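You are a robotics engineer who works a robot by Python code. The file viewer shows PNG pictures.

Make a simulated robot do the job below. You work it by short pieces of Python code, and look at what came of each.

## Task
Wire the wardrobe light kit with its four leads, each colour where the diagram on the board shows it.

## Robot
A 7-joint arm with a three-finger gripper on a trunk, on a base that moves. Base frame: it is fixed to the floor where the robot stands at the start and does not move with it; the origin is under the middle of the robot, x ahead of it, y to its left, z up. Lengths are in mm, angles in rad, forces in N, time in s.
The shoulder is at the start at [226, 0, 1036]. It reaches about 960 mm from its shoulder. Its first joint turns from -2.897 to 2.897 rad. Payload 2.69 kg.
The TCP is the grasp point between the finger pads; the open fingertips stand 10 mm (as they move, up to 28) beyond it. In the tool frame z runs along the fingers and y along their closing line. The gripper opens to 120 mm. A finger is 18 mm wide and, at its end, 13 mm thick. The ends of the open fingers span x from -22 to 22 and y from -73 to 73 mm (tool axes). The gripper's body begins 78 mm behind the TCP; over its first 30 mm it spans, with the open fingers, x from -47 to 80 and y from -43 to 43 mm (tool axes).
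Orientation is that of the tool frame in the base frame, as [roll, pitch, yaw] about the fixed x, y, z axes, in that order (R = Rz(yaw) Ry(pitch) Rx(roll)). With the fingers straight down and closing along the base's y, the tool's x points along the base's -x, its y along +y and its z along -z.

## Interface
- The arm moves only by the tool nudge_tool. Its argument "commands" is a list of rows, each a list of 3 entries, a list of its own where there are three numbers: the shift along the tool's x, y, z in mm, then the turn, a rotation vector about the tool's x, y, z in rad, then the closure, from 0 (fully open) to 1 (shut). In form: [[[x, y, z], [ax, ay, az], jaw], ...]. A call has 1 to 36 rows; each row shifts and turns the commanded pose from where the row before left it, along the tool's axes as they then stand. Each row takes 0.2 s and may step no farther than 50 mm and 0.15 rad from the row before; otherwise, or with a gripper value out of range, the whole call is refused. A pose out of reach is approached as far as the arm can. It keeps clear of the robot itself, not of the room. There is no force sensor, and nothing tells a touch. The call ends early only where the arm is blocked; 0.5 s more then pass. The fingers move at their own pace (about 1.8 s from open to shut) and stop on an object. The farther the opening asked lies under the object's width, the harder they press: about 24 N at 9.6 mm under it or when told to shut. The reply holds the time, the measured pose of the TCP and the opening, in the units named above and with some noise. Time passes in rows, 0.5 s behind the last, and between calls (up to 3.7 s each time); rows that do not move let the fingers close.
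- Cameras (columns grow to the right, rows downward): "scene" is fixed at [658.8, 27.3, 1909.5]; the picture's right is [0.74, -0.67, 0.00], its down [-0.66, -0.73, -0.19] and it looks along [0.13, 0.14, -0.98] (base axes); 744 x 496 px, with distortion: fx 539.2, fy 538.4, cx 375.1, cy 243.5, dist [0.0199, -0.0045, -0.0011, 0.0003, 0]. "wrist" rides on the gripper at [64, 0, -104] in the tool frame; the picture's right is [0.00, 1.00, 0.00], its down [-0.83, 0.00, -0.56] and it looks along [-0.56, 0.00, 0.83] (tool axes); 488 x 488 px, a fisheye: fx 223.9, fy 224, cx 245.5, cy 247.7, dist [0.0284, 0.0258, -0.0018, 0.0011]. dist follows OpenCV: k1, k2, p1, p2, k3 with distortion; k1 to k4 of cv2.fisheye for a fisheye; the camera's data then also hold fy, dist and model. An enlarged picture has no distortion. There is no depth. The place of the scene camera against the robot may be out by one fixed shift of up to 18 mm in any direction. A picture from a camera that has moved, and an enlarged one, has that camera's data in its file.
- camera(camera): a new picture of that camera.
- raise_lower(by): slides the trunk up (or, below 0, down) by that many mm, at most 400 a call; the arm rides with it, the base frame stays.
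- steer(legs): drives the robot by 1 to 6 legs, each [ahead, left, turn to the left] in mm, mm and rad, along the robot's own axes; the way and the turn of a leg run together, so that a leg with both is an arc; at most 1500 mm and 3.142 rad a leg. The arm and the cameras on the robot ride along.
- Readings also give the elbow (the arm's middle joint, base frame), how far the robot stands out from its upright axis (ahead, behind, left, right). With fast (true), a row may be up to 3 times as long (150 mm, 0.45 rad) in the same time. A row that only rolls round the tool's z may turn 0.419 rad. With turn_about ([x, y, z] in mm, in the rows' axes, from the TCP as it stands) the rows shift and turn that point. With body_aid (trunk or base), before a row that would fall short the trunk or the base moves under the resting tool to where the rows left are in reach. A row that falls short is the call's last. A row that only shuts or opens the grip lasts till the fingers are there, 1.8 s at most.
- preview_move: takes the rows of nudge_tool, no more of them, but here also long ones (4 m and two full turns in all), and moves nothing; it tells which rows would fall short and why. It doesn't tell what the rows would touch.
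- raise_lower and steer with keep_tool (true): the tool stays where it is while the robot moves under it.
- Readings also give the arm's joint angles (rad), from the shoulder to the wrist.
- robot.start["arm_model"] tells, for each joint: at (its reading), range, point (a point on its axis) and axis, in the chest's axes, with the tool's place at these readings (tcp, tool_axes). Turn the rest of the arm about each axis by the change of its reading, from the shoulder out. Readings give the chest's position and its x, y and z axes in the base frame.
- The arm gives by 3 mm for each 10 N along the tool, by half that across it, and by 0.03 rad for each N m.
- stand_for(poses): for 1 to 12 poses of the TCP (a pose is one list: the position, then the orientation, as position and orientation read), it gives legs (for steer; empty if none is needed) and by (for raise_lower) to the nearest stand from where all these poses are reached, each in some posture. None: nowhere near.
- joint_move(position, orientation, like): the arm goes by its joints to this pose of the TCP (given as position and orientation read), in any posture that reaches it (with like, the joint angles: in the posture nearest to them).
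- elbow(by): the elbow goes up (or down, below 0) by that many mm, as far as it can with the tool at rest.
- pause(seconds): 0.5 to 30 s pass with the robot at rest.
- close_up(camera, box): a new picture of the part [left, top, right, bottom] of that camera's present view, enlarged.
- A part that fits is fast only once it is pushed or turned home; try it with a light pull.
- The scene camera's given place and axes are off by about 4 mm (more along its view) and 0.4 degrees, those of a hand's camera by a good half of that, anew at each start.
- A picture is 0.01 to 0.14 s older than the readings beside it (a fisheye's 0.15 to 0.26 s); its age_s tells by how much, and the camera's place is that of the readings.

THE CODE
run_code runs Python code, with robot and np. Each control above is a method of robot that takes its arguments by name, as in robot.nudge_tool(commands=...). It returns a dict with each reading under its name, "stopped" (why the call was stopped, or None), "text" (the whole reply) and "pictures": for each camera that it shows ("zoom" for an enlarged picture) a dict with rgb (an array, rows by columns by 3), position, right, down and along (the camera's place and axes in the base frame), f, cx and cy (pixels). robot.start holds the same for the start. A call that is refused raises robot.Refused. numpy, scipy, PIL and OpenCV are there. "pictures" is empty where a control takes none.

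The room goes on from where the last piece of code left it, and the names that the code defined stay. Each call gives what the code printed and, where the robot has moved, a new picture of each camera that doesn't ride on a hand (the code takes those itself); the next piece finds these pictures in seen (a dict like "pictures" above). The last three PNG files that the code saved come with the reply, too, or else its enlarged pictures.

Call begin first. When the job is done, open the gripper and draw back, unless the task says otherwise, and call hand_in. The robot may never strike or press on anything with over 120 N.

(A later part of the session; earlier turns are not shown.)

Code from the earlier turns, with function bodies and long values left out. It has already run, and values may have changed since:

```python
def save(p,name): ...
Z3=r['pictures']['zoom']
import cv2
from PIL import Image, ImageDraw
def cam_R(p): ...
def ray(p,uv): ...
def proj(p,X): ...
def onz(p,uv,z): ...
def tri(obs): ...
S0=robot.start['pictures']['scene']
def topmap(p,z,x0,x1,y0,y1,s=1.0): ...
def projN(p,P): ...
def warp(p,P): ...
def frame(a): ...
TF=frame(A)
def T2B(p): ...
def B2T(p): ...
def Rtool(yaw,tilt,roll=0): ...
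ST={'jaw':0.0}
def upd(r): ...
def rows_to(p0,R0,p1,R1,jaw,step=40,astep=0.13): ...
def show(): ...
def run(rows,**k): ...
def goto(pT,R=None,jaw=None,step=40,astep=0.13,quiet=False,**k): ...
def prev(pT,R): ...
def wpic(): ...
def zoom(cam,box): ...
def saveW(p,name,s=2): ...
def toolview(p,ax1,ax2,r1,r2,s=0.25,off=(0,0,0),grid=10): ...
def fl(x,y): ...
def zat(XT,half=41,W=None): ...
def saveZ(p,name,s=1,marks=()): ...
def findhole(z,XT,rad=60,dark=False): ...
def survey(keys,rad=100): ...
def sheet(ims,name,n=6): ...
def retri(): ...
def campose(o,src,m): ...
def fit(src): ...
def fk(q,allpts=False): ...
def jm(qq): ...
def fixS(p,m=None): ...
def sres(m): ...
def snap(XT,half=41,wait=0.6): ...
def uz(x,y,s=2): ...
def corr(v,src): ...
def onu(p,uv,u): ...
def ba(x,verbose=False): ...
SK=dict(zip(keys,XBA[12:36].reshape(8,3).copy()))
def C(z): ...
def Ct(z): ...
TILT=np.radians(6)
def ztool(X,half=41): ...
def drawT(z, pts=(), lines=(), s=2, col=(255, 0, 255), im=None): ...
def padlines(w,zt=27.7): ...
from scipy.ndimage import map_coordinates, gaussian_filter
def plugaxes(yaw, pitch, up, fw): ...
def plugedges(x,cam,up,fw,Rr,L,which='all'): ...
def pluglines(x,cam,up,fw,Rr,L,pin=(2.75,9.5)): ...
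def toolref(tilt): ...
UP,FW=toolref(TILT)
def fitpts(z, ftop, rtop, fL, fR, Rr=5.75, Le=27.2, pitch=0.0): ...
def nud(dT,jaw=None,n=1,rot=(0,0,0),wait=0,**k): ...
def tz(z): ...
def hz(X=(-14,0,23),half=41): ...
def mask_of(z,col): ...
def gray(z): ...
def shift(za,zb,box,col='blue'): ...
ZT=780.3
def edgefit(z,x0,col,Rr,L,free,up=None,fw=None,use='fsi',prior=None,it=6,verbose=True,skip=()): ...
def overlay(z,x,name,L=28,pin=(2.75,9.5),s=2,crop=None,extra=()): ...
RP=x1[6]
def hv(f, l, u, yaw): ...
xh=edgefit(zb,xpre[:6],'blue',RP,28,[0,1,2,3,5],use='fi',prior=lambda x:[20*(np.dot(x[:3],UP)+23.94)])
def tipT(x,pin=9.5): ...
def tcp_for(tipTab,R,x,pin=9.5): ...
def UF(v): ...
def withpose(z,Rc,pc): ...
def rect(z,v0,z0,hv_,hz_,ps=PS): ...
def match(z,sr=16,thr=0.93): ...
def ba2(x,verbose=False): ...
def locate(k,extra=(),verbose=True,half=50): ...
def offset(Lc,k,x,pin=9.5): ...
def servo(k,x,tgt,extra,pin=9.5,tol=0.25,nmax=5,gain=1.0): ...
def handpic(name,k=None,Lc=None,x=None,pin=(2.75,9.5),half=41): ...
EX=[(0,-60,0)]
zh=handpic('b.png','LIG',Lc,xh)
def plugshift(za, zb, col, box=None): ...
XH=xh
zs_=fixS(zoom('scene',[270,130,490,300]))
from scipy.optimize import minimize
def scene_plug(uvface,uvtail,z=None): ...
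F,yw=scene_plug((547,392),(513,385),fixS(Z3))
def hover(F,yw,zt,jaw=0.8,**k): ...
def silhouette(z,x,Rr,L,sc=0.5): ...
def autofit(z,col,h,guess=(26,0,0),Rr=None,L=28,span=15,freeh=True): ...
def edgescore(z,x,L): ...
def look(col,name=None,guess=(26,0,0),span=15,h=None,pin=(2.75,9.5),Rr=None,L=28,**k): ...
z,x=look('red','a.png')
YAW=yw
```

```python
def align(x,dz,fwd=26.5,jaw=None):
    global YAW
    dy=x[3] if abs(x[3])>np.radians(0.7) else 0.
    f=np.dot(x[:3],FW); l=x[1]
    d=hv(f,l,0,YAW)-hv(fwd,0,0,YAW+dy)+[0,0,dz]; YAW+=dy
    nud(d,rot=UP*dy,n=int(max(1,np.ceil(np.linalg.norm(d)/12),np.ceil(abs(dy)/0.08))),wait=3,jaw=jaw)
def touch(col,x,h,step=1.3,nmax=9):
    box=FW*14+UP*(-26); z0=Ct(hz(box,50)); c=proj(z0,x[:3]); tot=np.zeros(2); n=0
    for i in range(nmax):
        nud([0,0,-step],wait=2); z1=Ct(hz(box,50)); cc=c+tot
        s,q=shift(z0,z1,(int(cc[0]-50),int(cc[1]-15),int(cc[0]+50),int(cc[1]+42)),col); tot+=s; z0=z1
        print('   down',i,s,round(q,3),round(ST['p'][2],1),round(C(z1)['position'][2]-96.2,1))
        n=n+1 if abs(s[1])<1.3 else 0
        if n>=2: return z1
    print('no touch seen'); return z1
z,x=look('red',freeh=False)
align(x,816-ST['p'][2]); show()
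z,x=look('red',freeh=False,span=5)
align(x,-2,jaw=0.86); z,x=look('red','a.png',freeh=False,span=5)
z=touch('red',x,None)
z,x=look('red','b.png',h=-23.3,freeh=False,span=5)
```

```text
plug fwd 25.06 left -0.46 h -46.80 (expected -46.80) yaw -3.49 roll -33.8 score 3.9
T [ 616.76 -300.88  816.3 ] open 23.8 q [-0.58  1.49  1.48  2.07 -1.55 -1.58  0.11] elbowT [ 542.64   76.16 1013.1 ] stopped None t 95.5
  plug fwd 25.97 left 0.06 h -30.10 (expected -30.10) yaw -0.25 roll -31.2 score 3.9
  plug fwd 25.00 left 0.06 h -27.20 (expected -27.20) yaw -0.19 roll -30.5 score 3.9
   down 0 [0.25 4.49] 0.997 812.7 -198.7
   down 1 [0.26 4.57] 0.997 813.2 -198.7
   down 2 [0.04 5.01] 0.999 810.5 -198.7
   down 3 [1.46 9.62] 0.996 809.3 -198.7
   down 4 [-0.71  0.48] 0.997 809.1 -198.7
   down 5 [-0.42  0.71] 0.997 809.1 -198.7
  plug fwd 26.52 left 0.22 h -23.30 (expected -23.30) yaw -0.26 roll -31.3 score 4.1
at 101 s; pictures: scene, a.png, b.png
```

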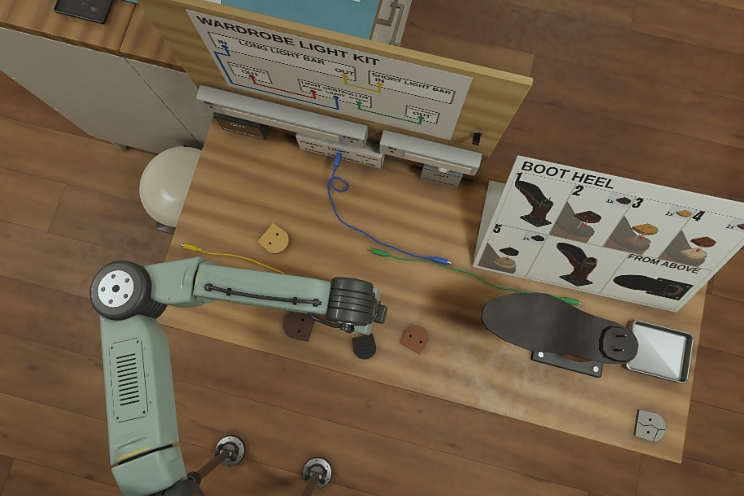

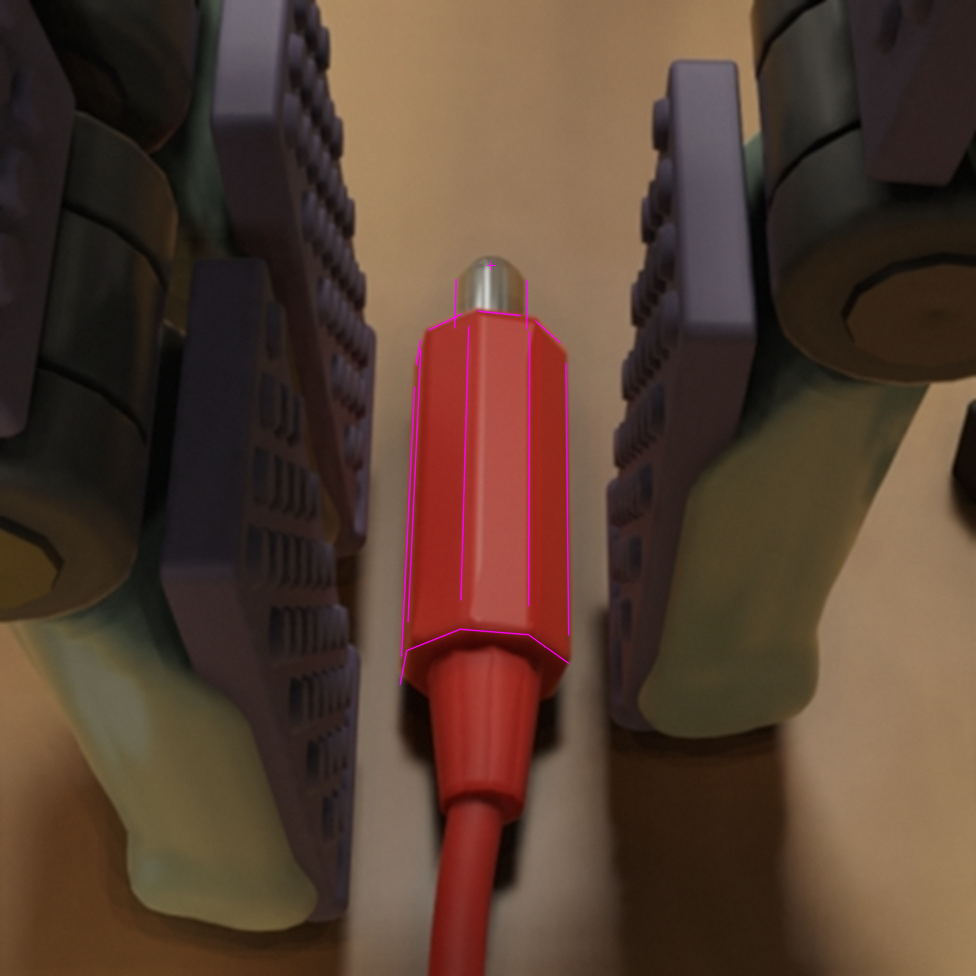

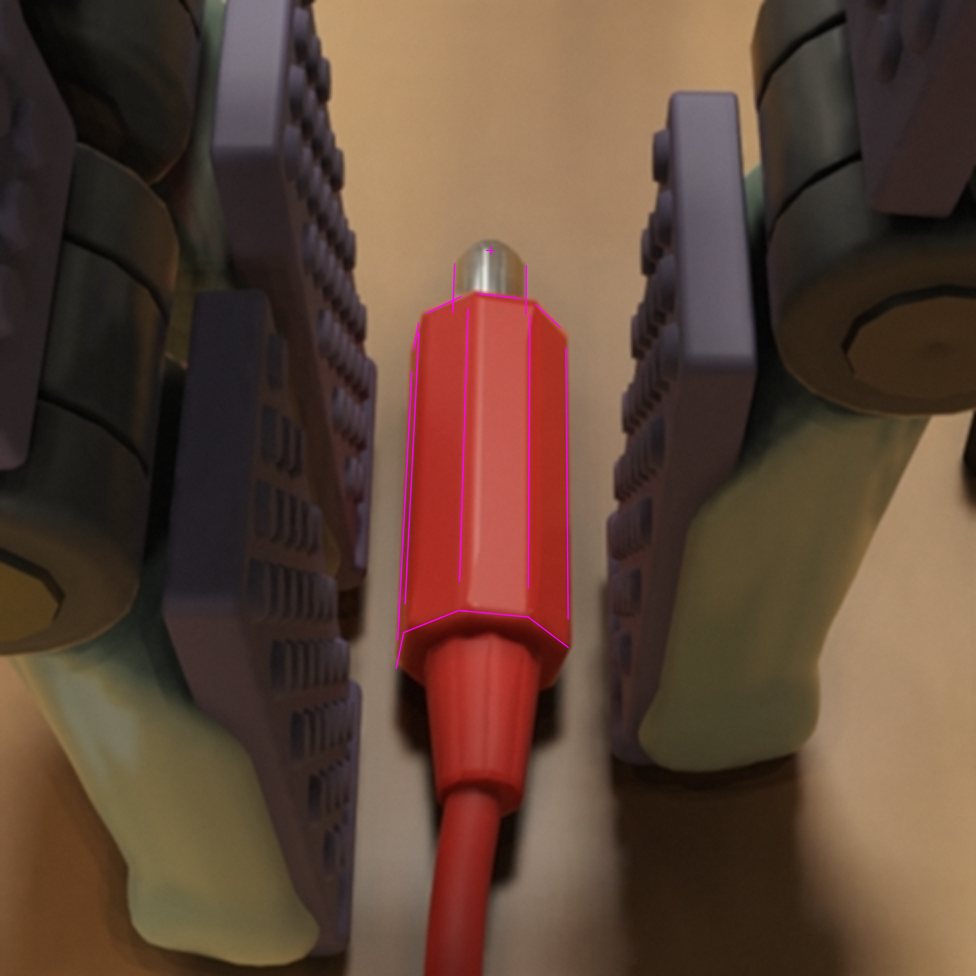

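```python
def grab(col,x,ease=2.2,name='a.png',pin=(2.75,9.5),L=28):
    global XH,zh
    zA=Ct(hz((-24,0,24),41)); c=proj(zA,x[:3]); bx=(int(c[0]-36),int(c[1]-15),int(c[0]+36),int(c[1]+44))
    nud([0,0,ease],wait=1); nud([0,0,0],jaw=1.0,wait=3)
    zB=Ct(hz((-24,0,24),41)); s,q=shift(zA,zB,bx,col); print('  on closing',s,q,'open',ST['r']['opening'])
    nud([0,0,14],n=2,wait=2); zh=Ct(hz((-24,0,24),41)); s2,q=shift(zA,zh,bx,col); print('  after lift',s2,q,'open',ST['r']['opening'])
    h=np.dot(x[:3],UP); o,d=ray(zh,c+s2); x0=x.copy(); x0[:3]=o+d*(h-np.dot(o,UP))/np.dot(d,UP)
    XH=edgefit(zh,x0[:6],col,x[6],L,[0,1,2,3,5],use='fi',prior=lambda y:[20*(np.dot(y[:3],UP)-h)])
    overlay(zh,XH,name,L=L,pin=pin); return XH
xh=grab('red',x)
```

```text
on closing [-1.83  0.19] 0.9967840313911438 open 11.9
  after lift [-1.81  0.17] 0.9954304099082947 open 11.9
fit face [-23.86  -0.05  25.93] h -23.3 fwd 26.44 yaw/pitch/roll [ -0.93   0.   -35.62] R 5.872 mad 0.8
at 104 s; pictures: scene, a.png
```

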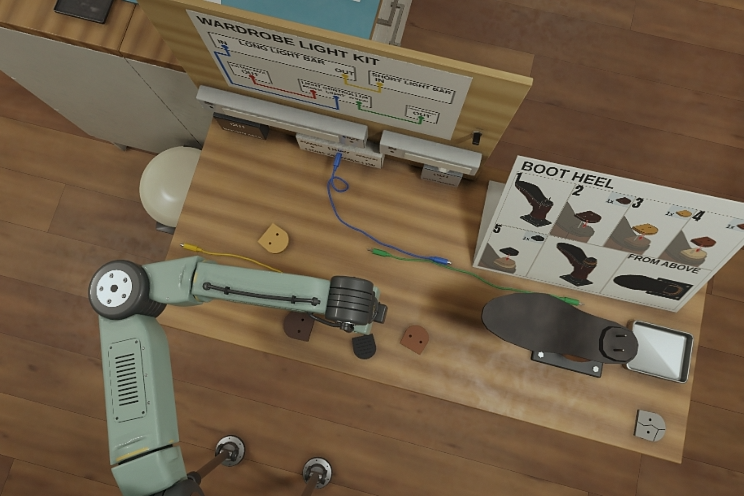

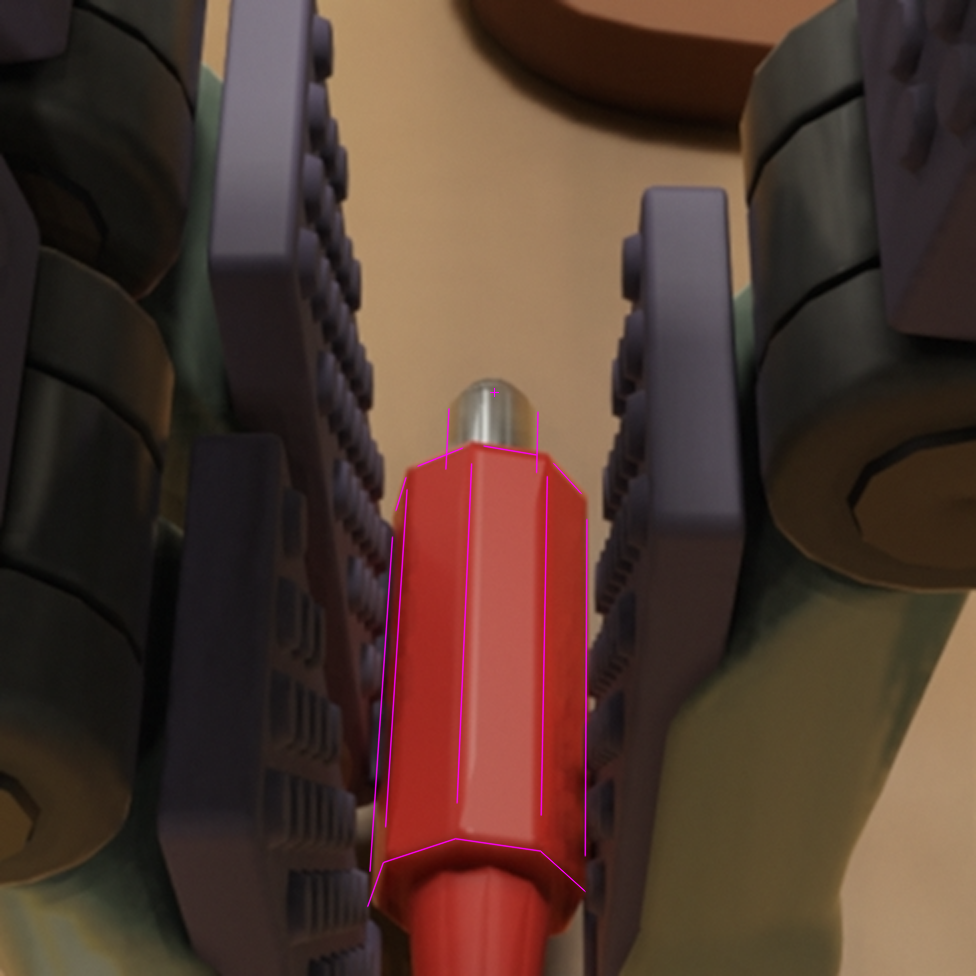

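```python
goto([625,-260,900],Rtool(YAW,TILT),step=25,quiet=True)
goto([660,-230,930],Rtool(np.radians(-70),TILT),step=25,quiet=True)
goto([770,-180,935],Rtool(np.radians(-35),TILT),step=25,astep=0.1,quiet=True)
Rins=Rtool(np.radians(0.5),TILT)
goto(tcp_for(SK['POW']+[-35,0,25],Rins,xh),Rins,step=25,astep=0.1)
saveW(wpic(),'a.png')
z=handpic(None); print('plug shift',plugshift(zh,z,'red'))
Lc,e=servo('POW',xh,[-12,0,0],EX,nmax=1)
Lc,e=servo('POW',xh,[-4,0,0],EX,nmax=3,tol=0.3)
z=handpic('b.png','POW',Lc,xh); print('plug shift',plugshift(zh,z,'red'))
```

```text
T [ 851.79 -102.18  874.2 ] open 11.9 q [-0.65  1.62  1.43  1.36 -1.52 -1.64 -0.7 ] elbowT [ 531.61   99.08 1057.1 ] stopped None t 109.8
  err [ 1.06  0.91 -3.25] [0.0034, 0.0017, -0.0019]
plug shift (array([-1.34, -0.29], dtype=float32), 0.9149045348167419)
  loc n 30 med px 0.08 d [ 0.29 -0.54  0.64] [ 1.17 -2.11  1.28] tcp vis-read [-0.02  0.83  0.81]
  tip - socket [-33.95   1.7   22.56] axis yaw/pitch deg [-0.38  0.01]
  loc n 29 med px 0.05 d [-0.72  0.72  0.1 ] [ 1.39 -2.59 -1.01] tcp vis-read [0.11 1.05 0.97]
  tip - socket [-12.36  -0.81   0.37] axis yaw/pitch deg [-0.43  0.08]
  loc n 29 med px 0.08 d [-0.79  0.77  0.13] [ 1.88 -2.53 -1.33] tcp vis-read [0.03 1.24 1.02]
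  tip - socket [-12.44  -0.63   0.43] axis yaw/pitch deg [-0.44  0.1 ]
  loc n 32 med px 0.08 d [-0.52 -0.09  1.23] [ 1.12 -2.94  0.79] tcp vis-read [-0.42  1.7   0.53]
  tip - socket [-4.84  0.27 -0.49] axis yaw/pitch deg [-0.43  0.04]
  loc n 31 med px 0.05 d [-0.65 -0.43  0.29] [ 1.36 -1.67  0.25] tcp vis-read [0.45 1.86 0.22]
  tip - socket [-3.66 -0.36  0.4 ] axis yaw/pitch deg [-0.4   0.06]
  loc n 32 med px 0.05 d [-0.13  0.47  1.07] [ 2.14 -3.41  1.52] tcp vis-read [0.07 1.64 0.07]
  tip - socket [-3.94  0.68  0.43] axis yaw/pitch deg [-0.41  0.03]
plug shift (array([-1.8 , -0.78], dtype=float32), 0.9188402891159058)
at 116 s; pictures: scene, a.png, b.png
```

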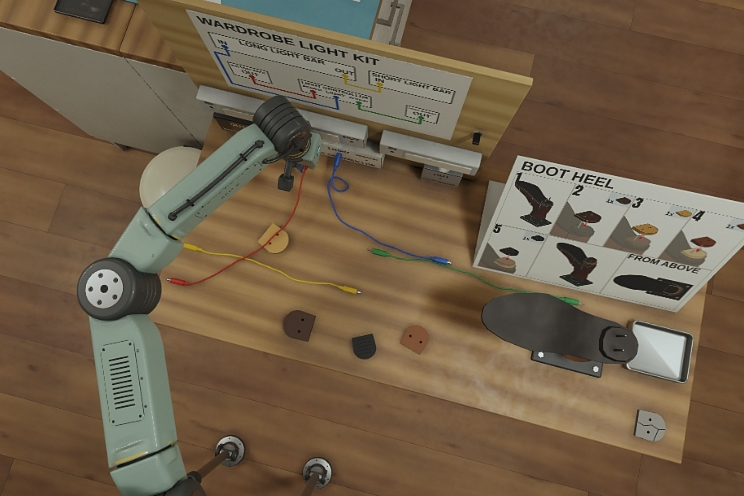

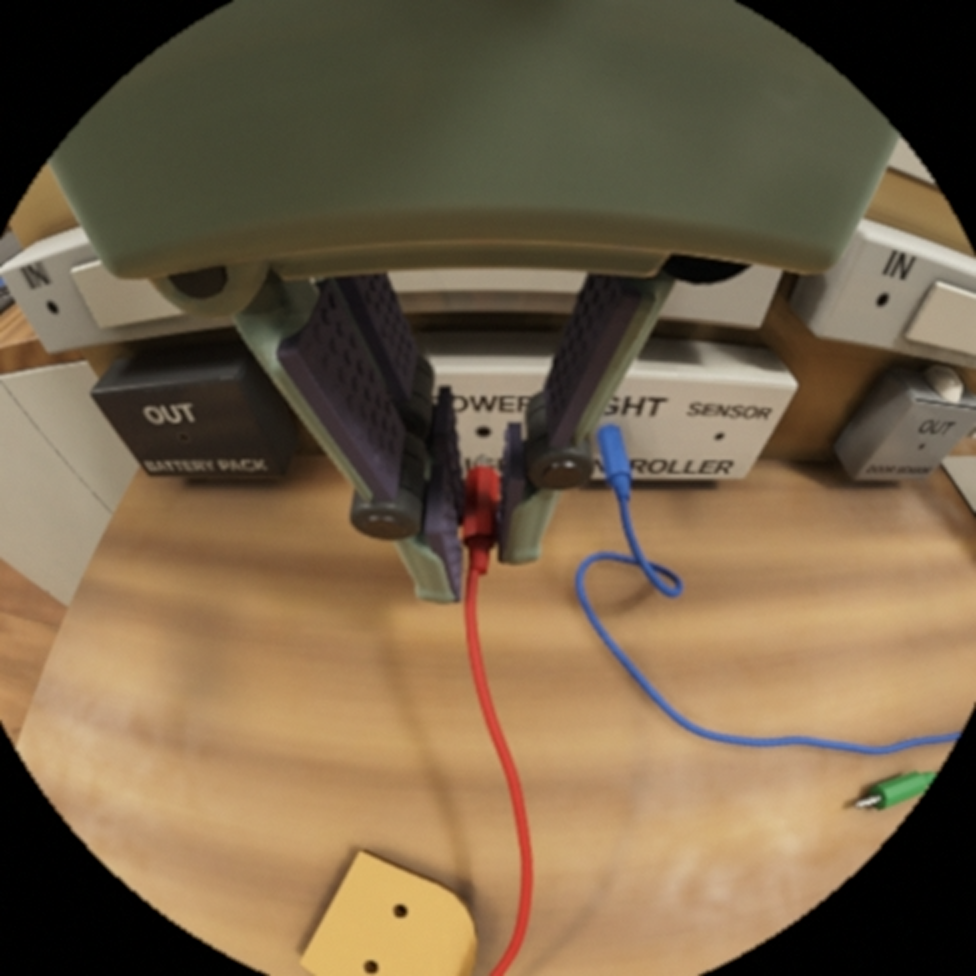

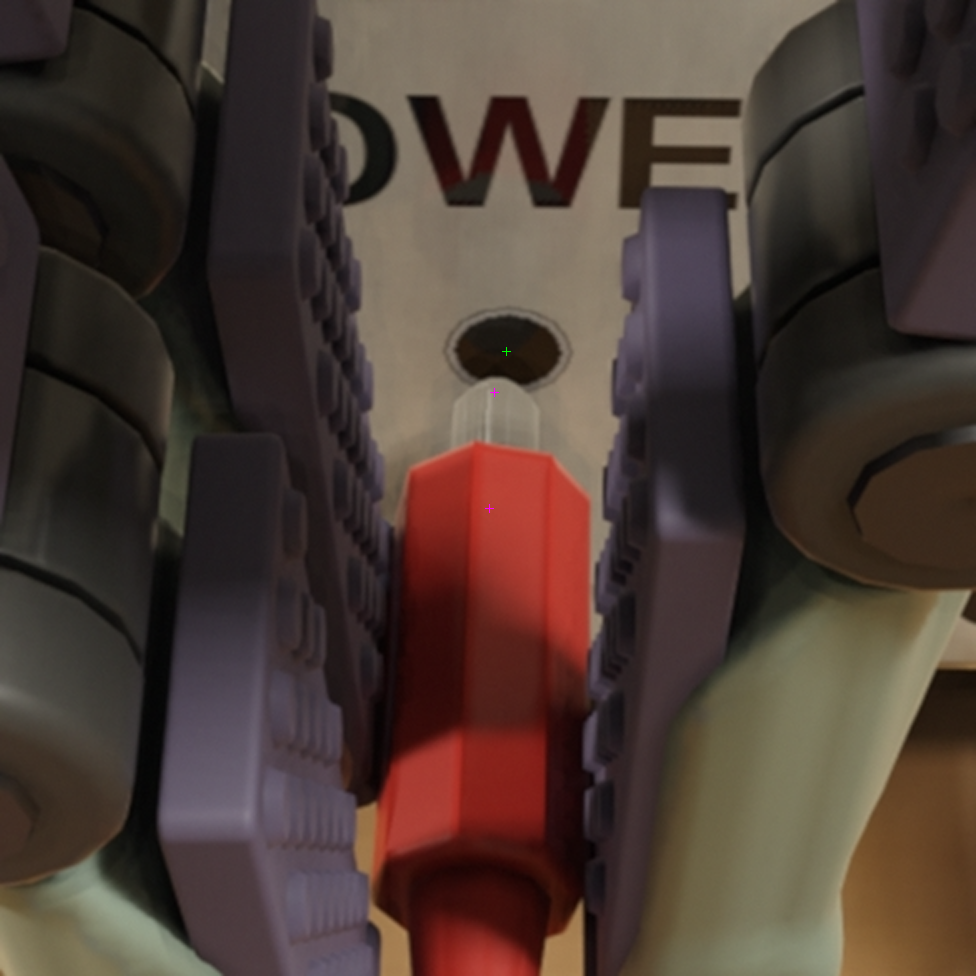

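```python
def insert(k,col,x,e,extra,pin=9.5,name='a.png',maxlag=6.0,nmax=14):
    zref=handpic(None); cmd=e[0]; ims=[]; stall=0
    for i in range(nmax):
        near=e[0]>pin-0.9; st=1.5 if near else 2.3
        d=np.array([st,-e[1]*0.6,-e[2]*0.6]) if e[0]<-0.5 else np.array([st,0,0.05])
        nud(d,wait=3); cmd+=st; e0=e; Lc=locate(k,extra,verbose=False); e=offset(Lc,k,x,pin)
        z=handpic(None); s,q=plugshift(zref,z,col); print('   step',i,'lag %.1f'%(cmd-e[0]),'plug px',s,round(q,3),'n',Lc['n'],ST['r']['stopped'])
        ims.append(cv2.resize(saveZ(z,None,2)[230:630,310:670],None,fx=0.75,fy=0.75,interpolation=cv2.INTER_AREA))
        if np.abs(s).max()>7 or ST['r']['stopped']: print('plug moved in the hand'); break
        if cmd-e[0]>maxlag: print('lag limit'); break
        if near and e[0]-e0[0]<0.35:
            stall+=1
            if stall>=2 or cmd-e[0]>5: print('bottomed'); break
    sheet(ims,name,6); return e,cmd-e[0]
e,lag=insert('POW','red',xh,e,EX)
```

```text
tip - socket [-0.98  0.29 -0.74] axis yaw/pitch deg [-0.43  0.05]
   step 0 lag -0.7 plug px [-0.02 -0.02] 0.999 n 31 None
  tip - socket [0.63 0.27 0.05] axis yaw/pitch deg [-0.35 -0.24]
   step 1 lag 0.0 plug px [-1.43  4.21] 0.995 n 34 None
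  tip - socket [2.12 0.33 0.07] axis yaw/pitch deg [-0.52 -0.33]
   step 2 lag 0.8 plug px [-1.51  4.25] 0.993 n 34 None
  tip - socket [3.16 0.26 0.07] axis yaw/pitch deg [-0.43 -0.56]
   step 3 lag 2.1 plug px [-1.49  4.37] 0.992 n 33 None
  tip - socket [4.04 0.27 0.05] axis yaw/pitch deg [-0.47 -0.74]
   step 4 lag 3.5 plug px [-1.56  4.47] 0.992 n 34 None
  tip - socket [7.44 0.19 0.21] axis yaw/pitch deg [-0.35 -0.63]
   step 5 lag 2.4 plug px [-1.46  4.45] 0.993 n 33 None
  tip - socket [8.05 0.17 0.17] axis yaw/pitch deg [-0.39 -0.82]
   step 6 lag 4.1 plug px [-1.45  4.93] 0.989 n 34 None
  tip - socket [8.08 0.15 0.18] axis yaw/pitch deg [-0.48 -1.1 ]
   step 7 lag 6.4 plug px [-1.45  5.13] 0.989 n 33 None
lag limit
at 123 s; pictures: scene, a.png
```

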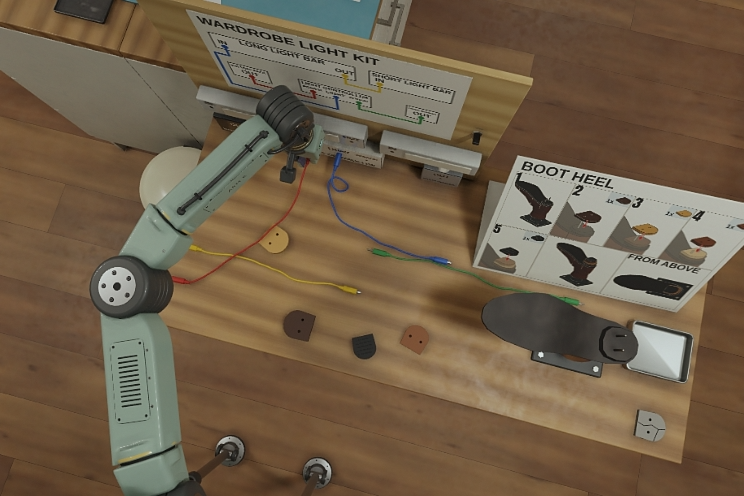

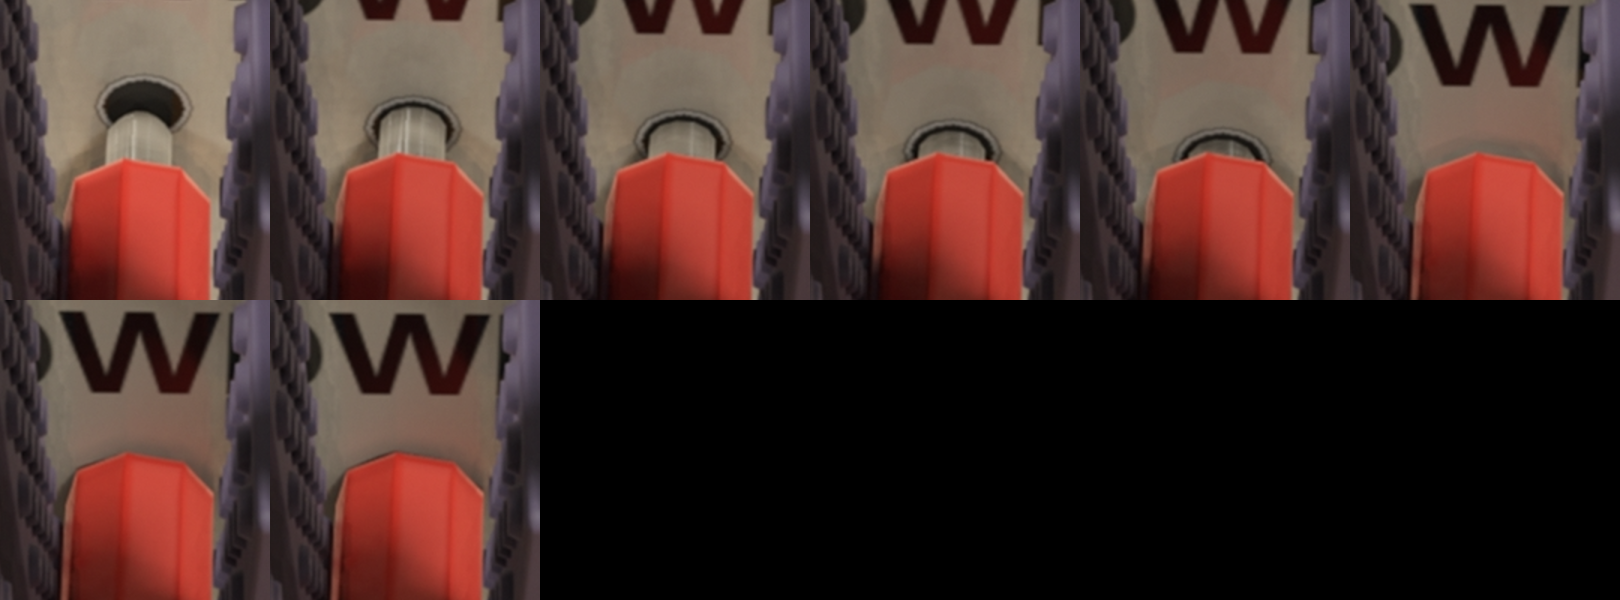

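```python
def pulltest(k,col,x,lag,extra,pin=9.5,pull=1.5):
    z0=handpic(None); e0=offset(locate(k,extra,verbose=False),k,x,pin)
    nud([-(lag+pull),0,0],n=3,wait=3); e=offset(locate(k,extra,verbose=False),k,x,pin)
    s,q=plugshift(z0,handpic(None),col); print('  pull: hand moved %.2f'%(e[0]-e0[0]),'plug px',s); return e[0]-e0[0]
def release():
    nud([1.0,0,0],wait=1); nud([0,0,0],jaw=0.8,wait=2); nud([-8,0,12],n=2); nud([-14,0,8],n=2,wait=3); show()
def seat(k,col,extra,Rr=None,L=28,name=None):
    Rr=RP if Rr is None else Rr
    Lc=locate(k,extra,half=41); z=Lc['zc']; up=np.array([0,0,1.]); fw=TF[:,0]; best=None
    for roll in np.radians([-17,-6,6,17]):
        x=edgefit(z,np.r_[T2B(SK[k]),0,0,roll],col,Rr,L,[0,1,2,5],up=up,fw=fw,use='fs',prior=lambda y:[20*(y[2]-SK[k][2])],verbose=False)
        E,_,_=plugedges(x,np.array(z['position']),up,fw,Rr,L); mk=gaussian_filter(mask_of(z,col),0.8); g=np.hypot(*np.gradient(mk)); sc=[]
        for kk,(a,b) in E.items():
            if kk[0]=='f': uv=projN(z,a+(b-a)*np.linspace(0,1,10)[:,None]); sc+=list(map_coordinates(g,[uv[:,1],uv[:,0]],order=1))
        if best is None or np.mean(sc)>best[0]: best=(np.mean(sc),x)
    x=best[1]; print('  seat',k,B2T(x[:3])-SK[k],'roll',np.degrees(x[5]))
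    Ls,_=pluglines(x,np.array(z['position']),up,fw,Rr,L); im=np.hstack([saveZ(z,None,2)[300:900,290:690],drawT(z,[],Ls[:-2])[300:900,290:690]])
    if name: Image.fromarray(im).save(name)
    return im
m=pulltest('POW','red',xh,lag,EX)
if m>-0.5:
    release(); seat('POW','red',EX,name='a.png')
    nud([0,-58,0],n=3,wait=3); seat('LIG','blue',EX,name='b.png')
```

```text
tip - socket [8.08 0.15 0.18] axis yaw/pitch deg [-0.48 -1.1 ]
  tip - socket [7.99 0.15 0.3 ] axis yaw/pitch deg [-0.33  0.05]
  pull: hand moved -0.09 plug px [ 0.07 -0.43]
T [ 871.42 -105.62  873.1 ] open 24.0 q [-0.6   1.64  1.46  1.25 -1.54 -1.62 -0.65] elbowT [ 539.61   81.74 1057.  ] stopped None t 127.8
  loc n 28 med px 0.07 d [ 0.82 -1.16  0.09] [ 0.76 -2.65  1.22] tcp vis-read [ 0.82  2.89 -0.57]
  seat POW [-0.44  0.09 -0.  ] roll 7.111475891613171
  loc n 24 med px 0.05 d [ 0.47 -1.57 -0.02] [ 1.   -2.94  1.38] tcp vis-read [ 0.79  1.61 -0.84]
  seat LIG [0.19 0.13 0.  ] roll -0.15572686740220543
at 129 s; pictures: scene, a.png, b.png
```

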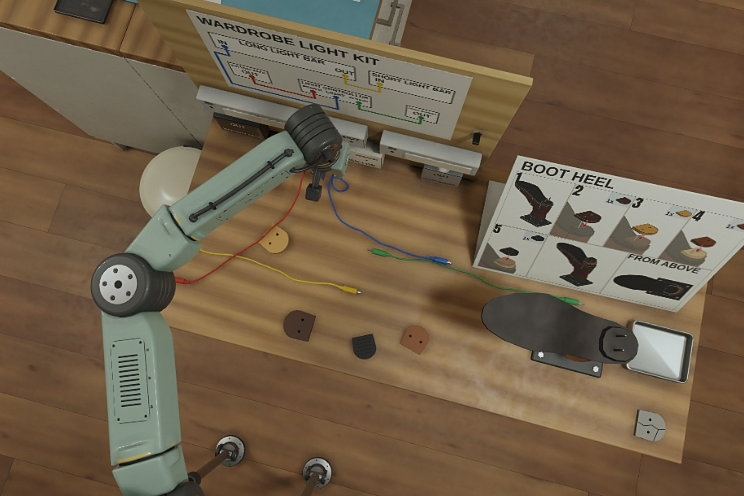

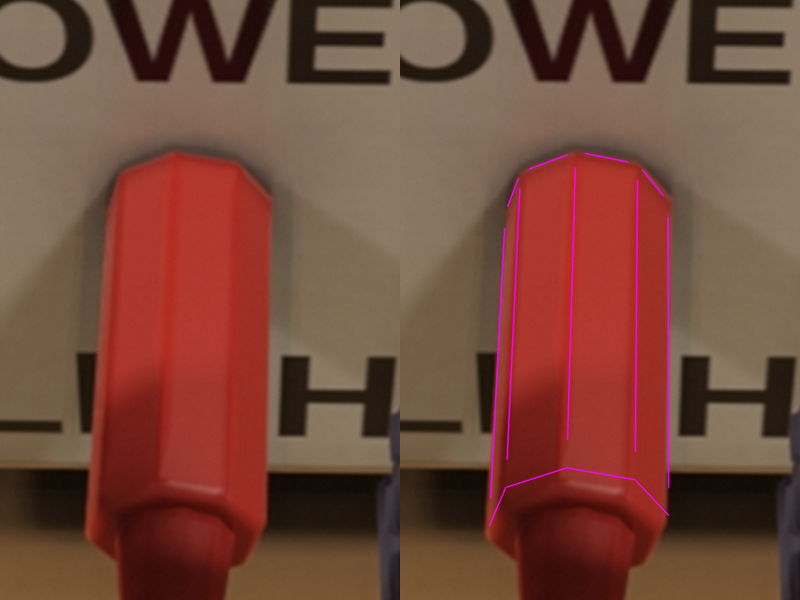

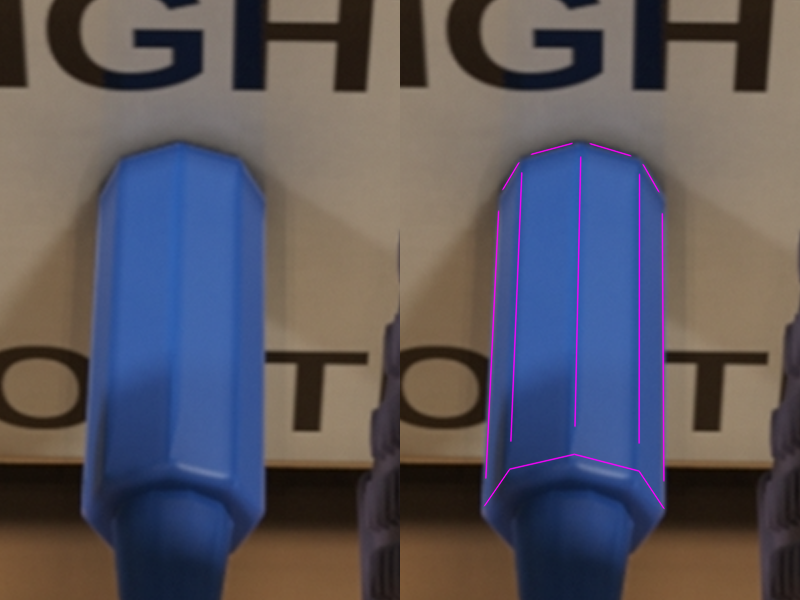

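```python
goto([835,-150,900],Rtool(np.radians(20),TILT),quiet=True)
goto([835,-150,900],Rtool(np.radians(90),TILT),jaw=0.6,quiet=True)
goto([850,-150,885],Rtool(np.radians(90),TILT))
upd(robot.pause(seconds=0.5))
W=C(wpic()); saveW(W,'a.png')
ims=[saveZ(zat(SK[k]+[-8,0,0],30,W),None,2) for k in ('POW','LIG')]
sheet(ims,'b.png',2)
```

```text
T [ 850.14 -148.95  883.8 ] open 48.1 q [-0.47  1.68  1.5   1.21 -1.56 -1.75 -2.29] elbowT [ 560.88   37.63 1082.1 ] stopped None t 133.2
  err [ 0.14  1.05 -1.2 ] [0.0023, -0.0073, 0.0062]
at 134 s; pictures: scene, a.png, b.png
```

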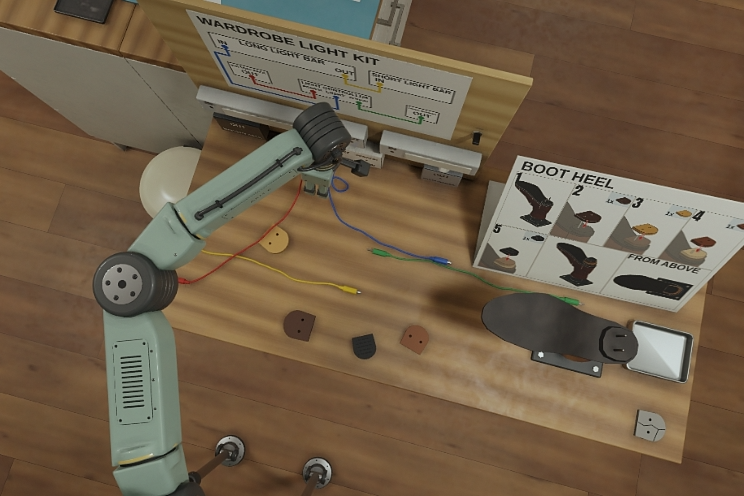

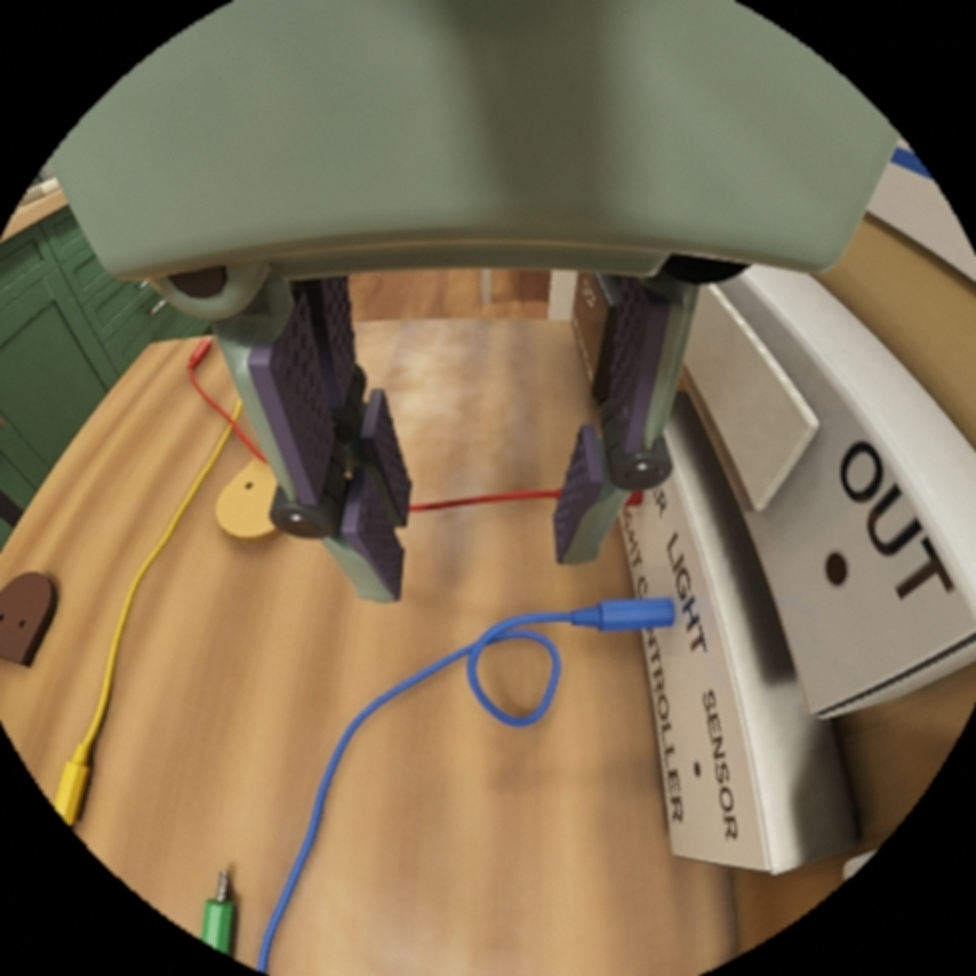

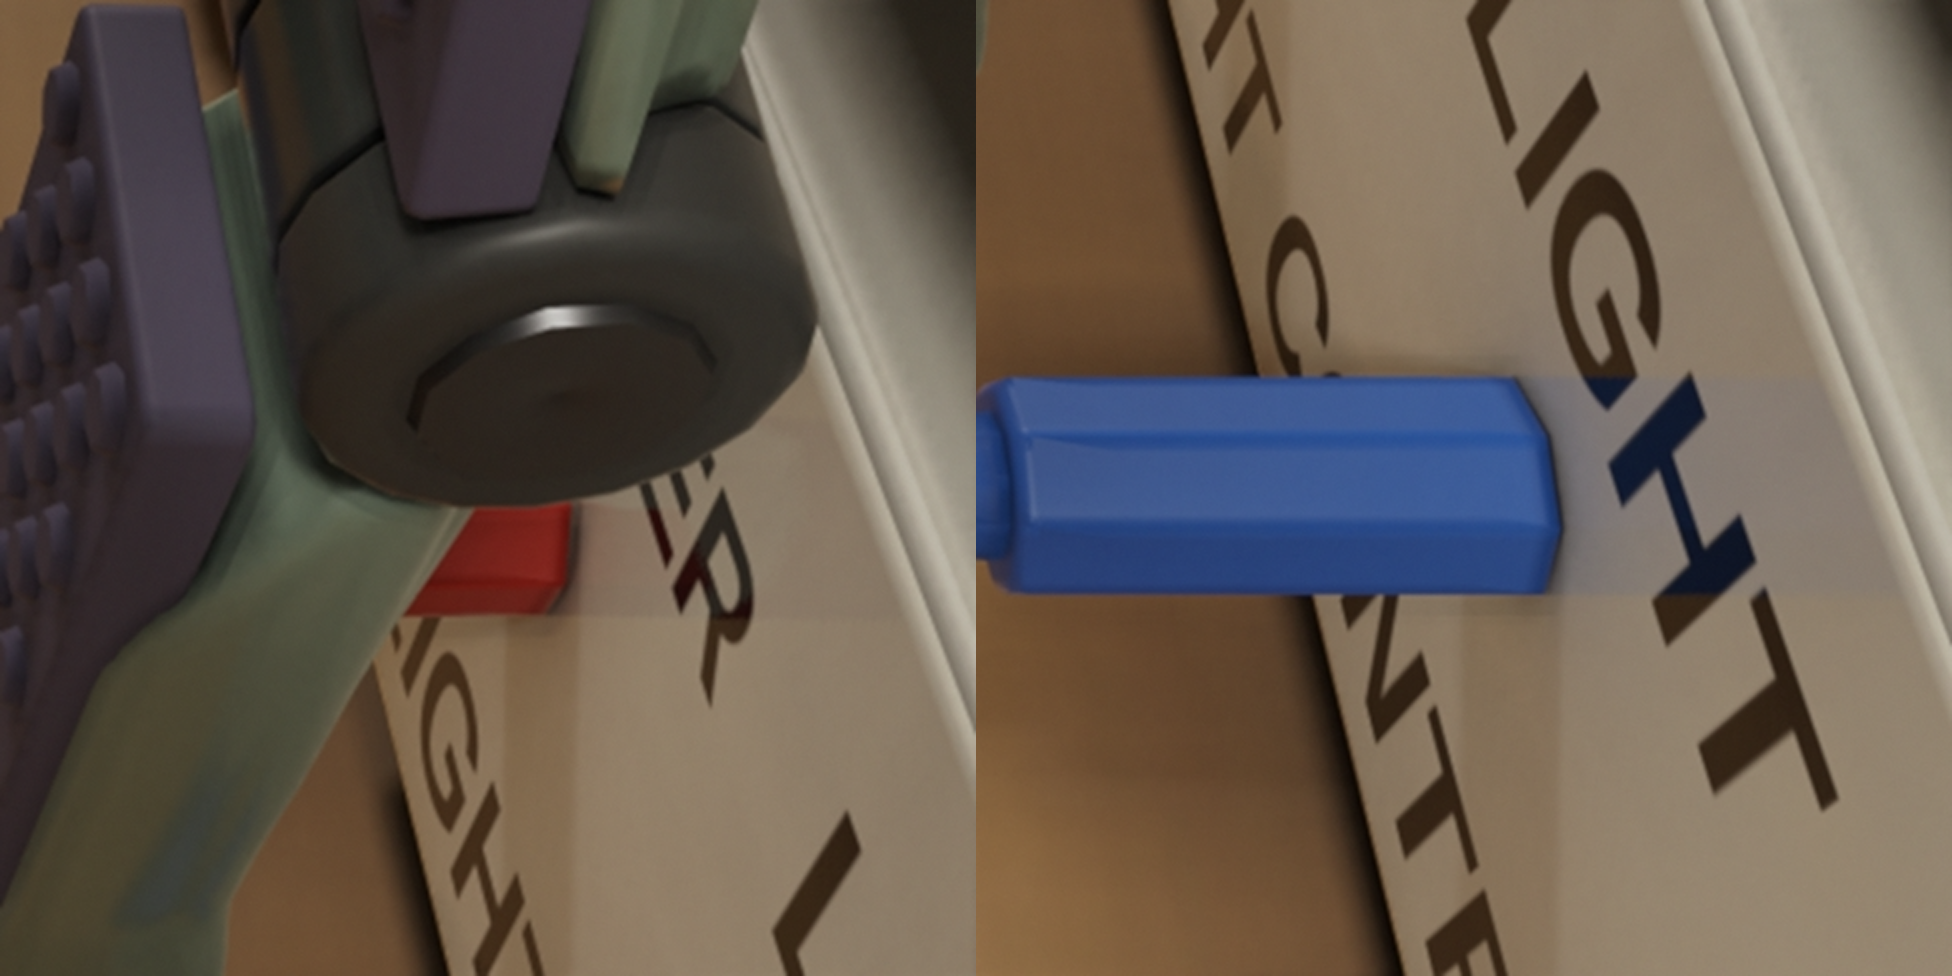

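```python
nud([0,58,0],n=3,wait=3)
W=C(wpic()); saveZ(zat(SK['POW']+[-8,0,0],30,W),'a.png',2)
```

```text
at 135 s; pictures: scene, a.png
```

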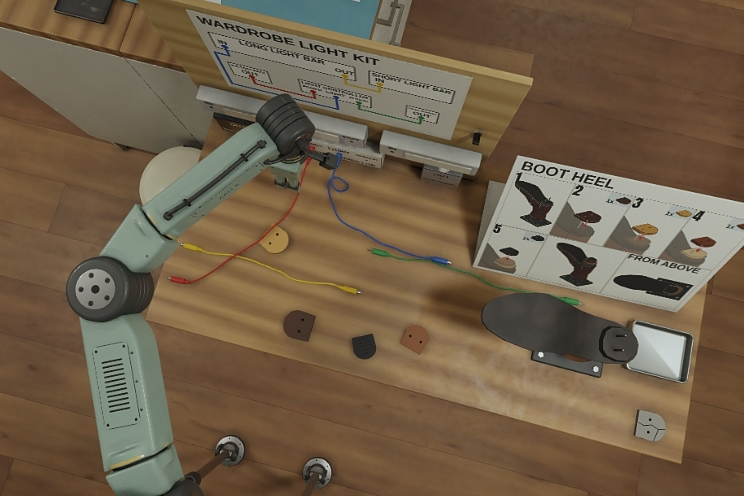

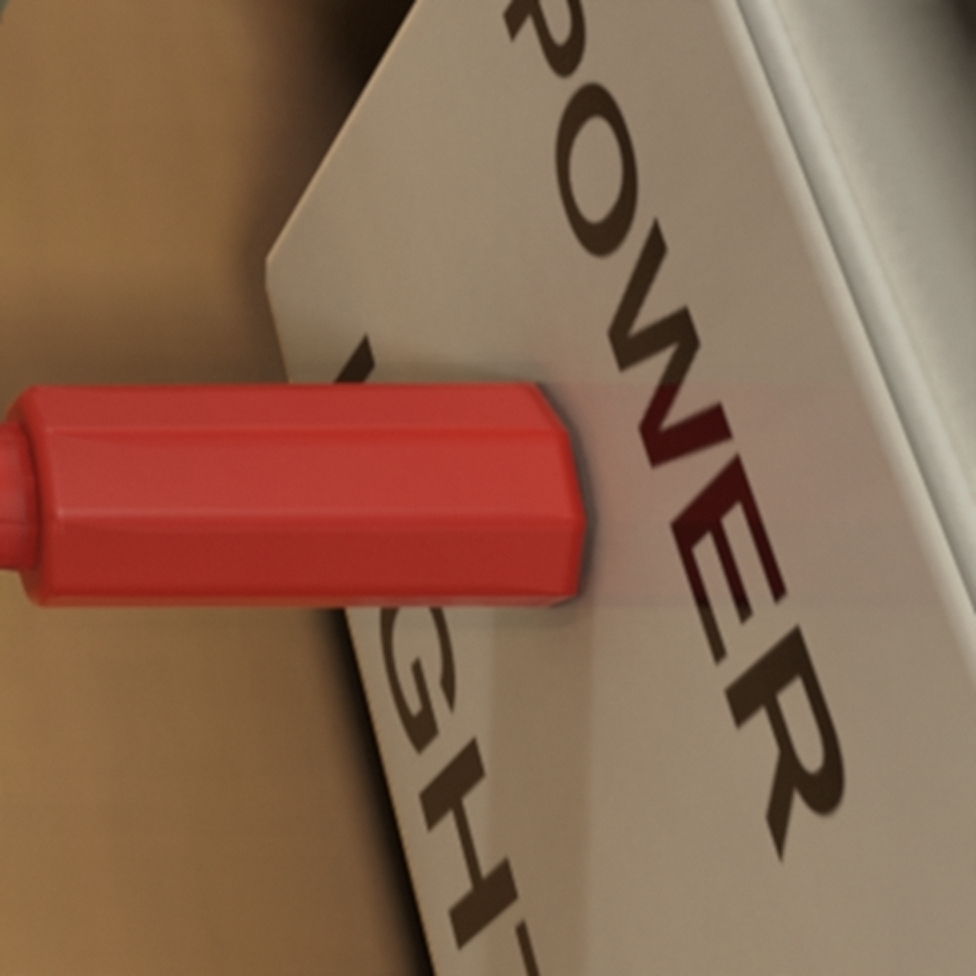

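```python
XV=np.r_[FW*29+UP*(-22.0),0,0,0,RP]
def repush(k,col,extra,push=6.5,yaw=0.4):
    Rr=Rtool(np.radians(yaw),TILT)
    goto(tcp_for(SK[k]+[-14,0,20],Rr,XV,0),Rr,jaw=0.8,quiet=True)
    Lc,e=servo(k,XV,[-4,0,10],extra,pin=0,nmax=1)
    Lc,e=servo(k,XV,[0,0,0],extra,pin=0,nmax=3,tol=0.4)
    if np.abs(e[1:]).max()>1.0 or abs(e[0])>1.5: print('not aligned'); return
    nud([0,0,0],jaw=1.0,wait=3); print('open',ST['r']['opening']); e0=offset(locate(k,extra,verbose=False),k,XV,0)
    z0=handpic(None); ims=[saveZ(z0,None,2)[230:730,290:690]]
    for d in (push/2,push/2):
        nud([d,0,0],wait=3); e=offset(locate(k,extra,verbose=False),k,XV,0); z=handpic(None); ims.append(saveZ(z,None,2)[230:730,290:690])
        c=proj(z0,XV[:3]); print('  plug px',shift(z0,z,(int(c[0]-44),int(c[1]-15),int(c[0]+44),int(c[1]+42)),col))
    nud([-(push-(e[0]-e0[0]))-1,0,0],n=2,wait=2); sheet(ims,'b.png',3); release()
goto([835,-100,900],Rtool(np.radians(90),TILT),quiet=True)
goto([835,-103,900],Rtool(0,TILT),jaw=0.8,quiet=True)
repush('POW','red',EX)
seat('POW','red',EX,name='a.png');
```

```text
loc n 33 med px 0.07 d [-1.68 -0.71  0.63] [-1.37 -0.32  0.78] tcp vis-read [-1.45  0.71  1.46]
  tip - socket [-16.42   0.02  20.24] axis yaw/pitch deg [ 0.27 -0.33]
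  loc n 33 med px 0.05 d [0.4  0.04 1.16] [ 2.7  -1.78 -1.42] tcp vis-read [ 0.61  0.42 -0.13]
  tip - socket [-3.33  1.47  9.09] axis yaw/pitch deg [ 0.28 -0.04]
  loc n 33 med px 0.05 d [0.4  0.05 1.16] [ 2.72 -1.74 -1.42] tcp vis-read [ 0.62  0.43 -0.13]
  tip - socket [-3.33  1.47  9.09] axis yaw/pitch deg [ 0.28 -0.04]
  loc n 32 med px 0.05 d [-0.78  0.55  1.23] [ 1.26 -2.55 -1.16] tcp vis-read [ 0.44  3.29 -0.58]
  tip - socket [0.31 1.02 0.48] axis yaw/pitch deg [0.31 0.01]
  loc n 34 med px 0.08 d [-0.1   0.41 -0.39] [ 2.08 -2.08  0.27] tcp vis-read [-0.22  2.23 -0.01]
  tip - socket [ 0.15 -0.01  0.24] axis yaw/pitch deg [0.3  0.01]
open 12.1
  tip - socket [ 0.07 -0.01  0.11] axis yaw/pitch deg [ 0.34 -0.  ]
  tip - socket [0.19 0.02 0.18] axis yaw/pitch deg [ 0.47 -0.63]
  plug px (array([-0.14,  0.17], dtype=float32), 0.9988393783569336)
  tip - socket [0.83 0.14 0.15] axis yaw/pitch deg [ 0.47 -1.29]
  plug px (array([-0.74, -2.45], dtype=float32), 0.9951300024986267)
T [ 870.8  -104.73  868.4 ] open 23.7 q [-0.6   1.64  1.48  1.26 -1.54 -1.6  -0.65] elbowT [ 538.21   82.9  1065.3 ] stopped None t 149.9
  loc n 28 med px 0.07 d [-1.19 -0.39 -0.55] [ 2.44 -2.3   0.81] tcp vis-read [-0.2   1.88  1.31]
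  seat POW [-0.18 -0.25 -0.  ] roll 18.840830218077215
at 150 s; pictures: scene, b.png, a.png
```

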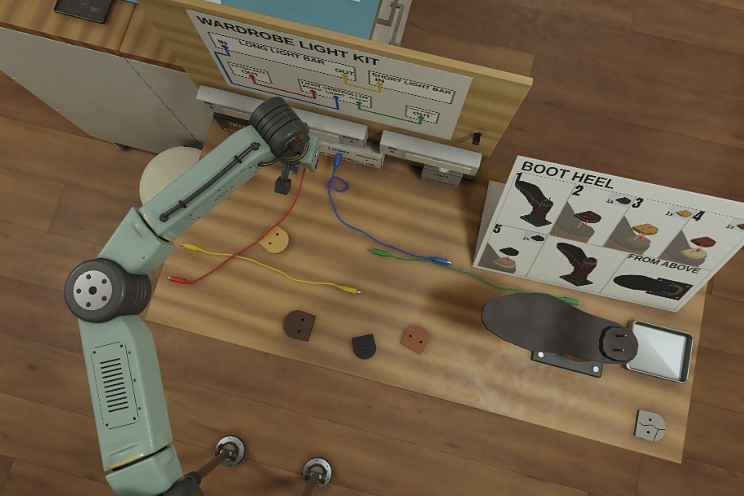

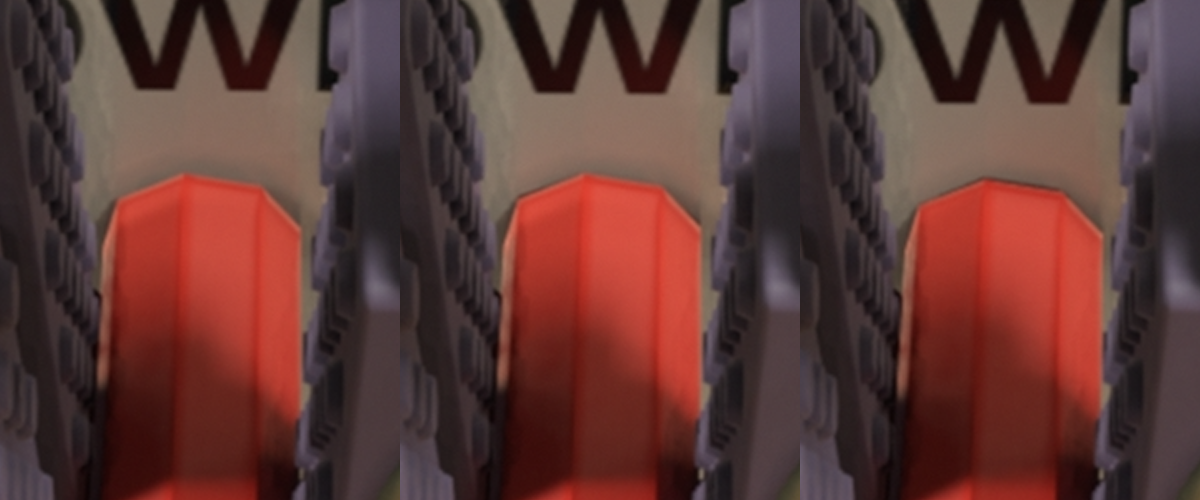

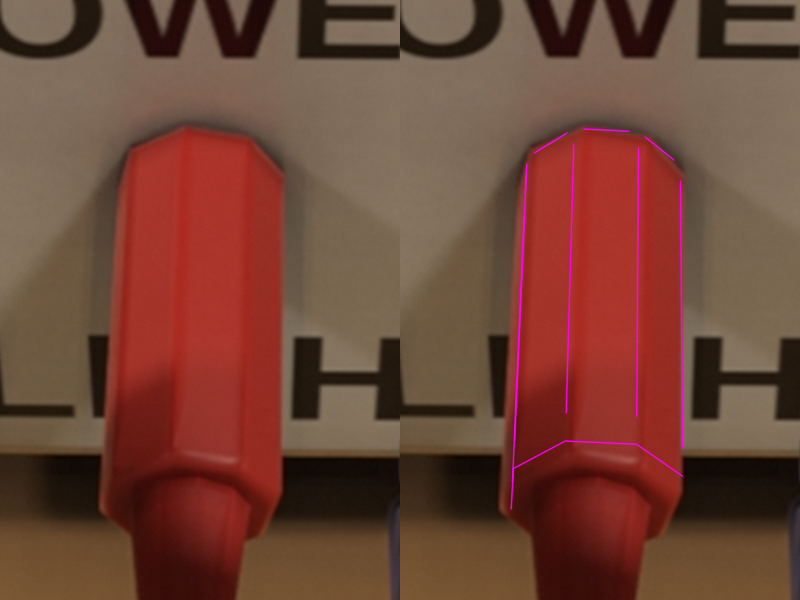

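```python
goto([800,-150,930],Rtool(np.radians(20),TILT),quiet=True)
Zs=fixS(zoom('scene',[150,215,300,315])); save(Zs,'a.png')
```

```text
at 151 s; pictures: scene, a.png
```

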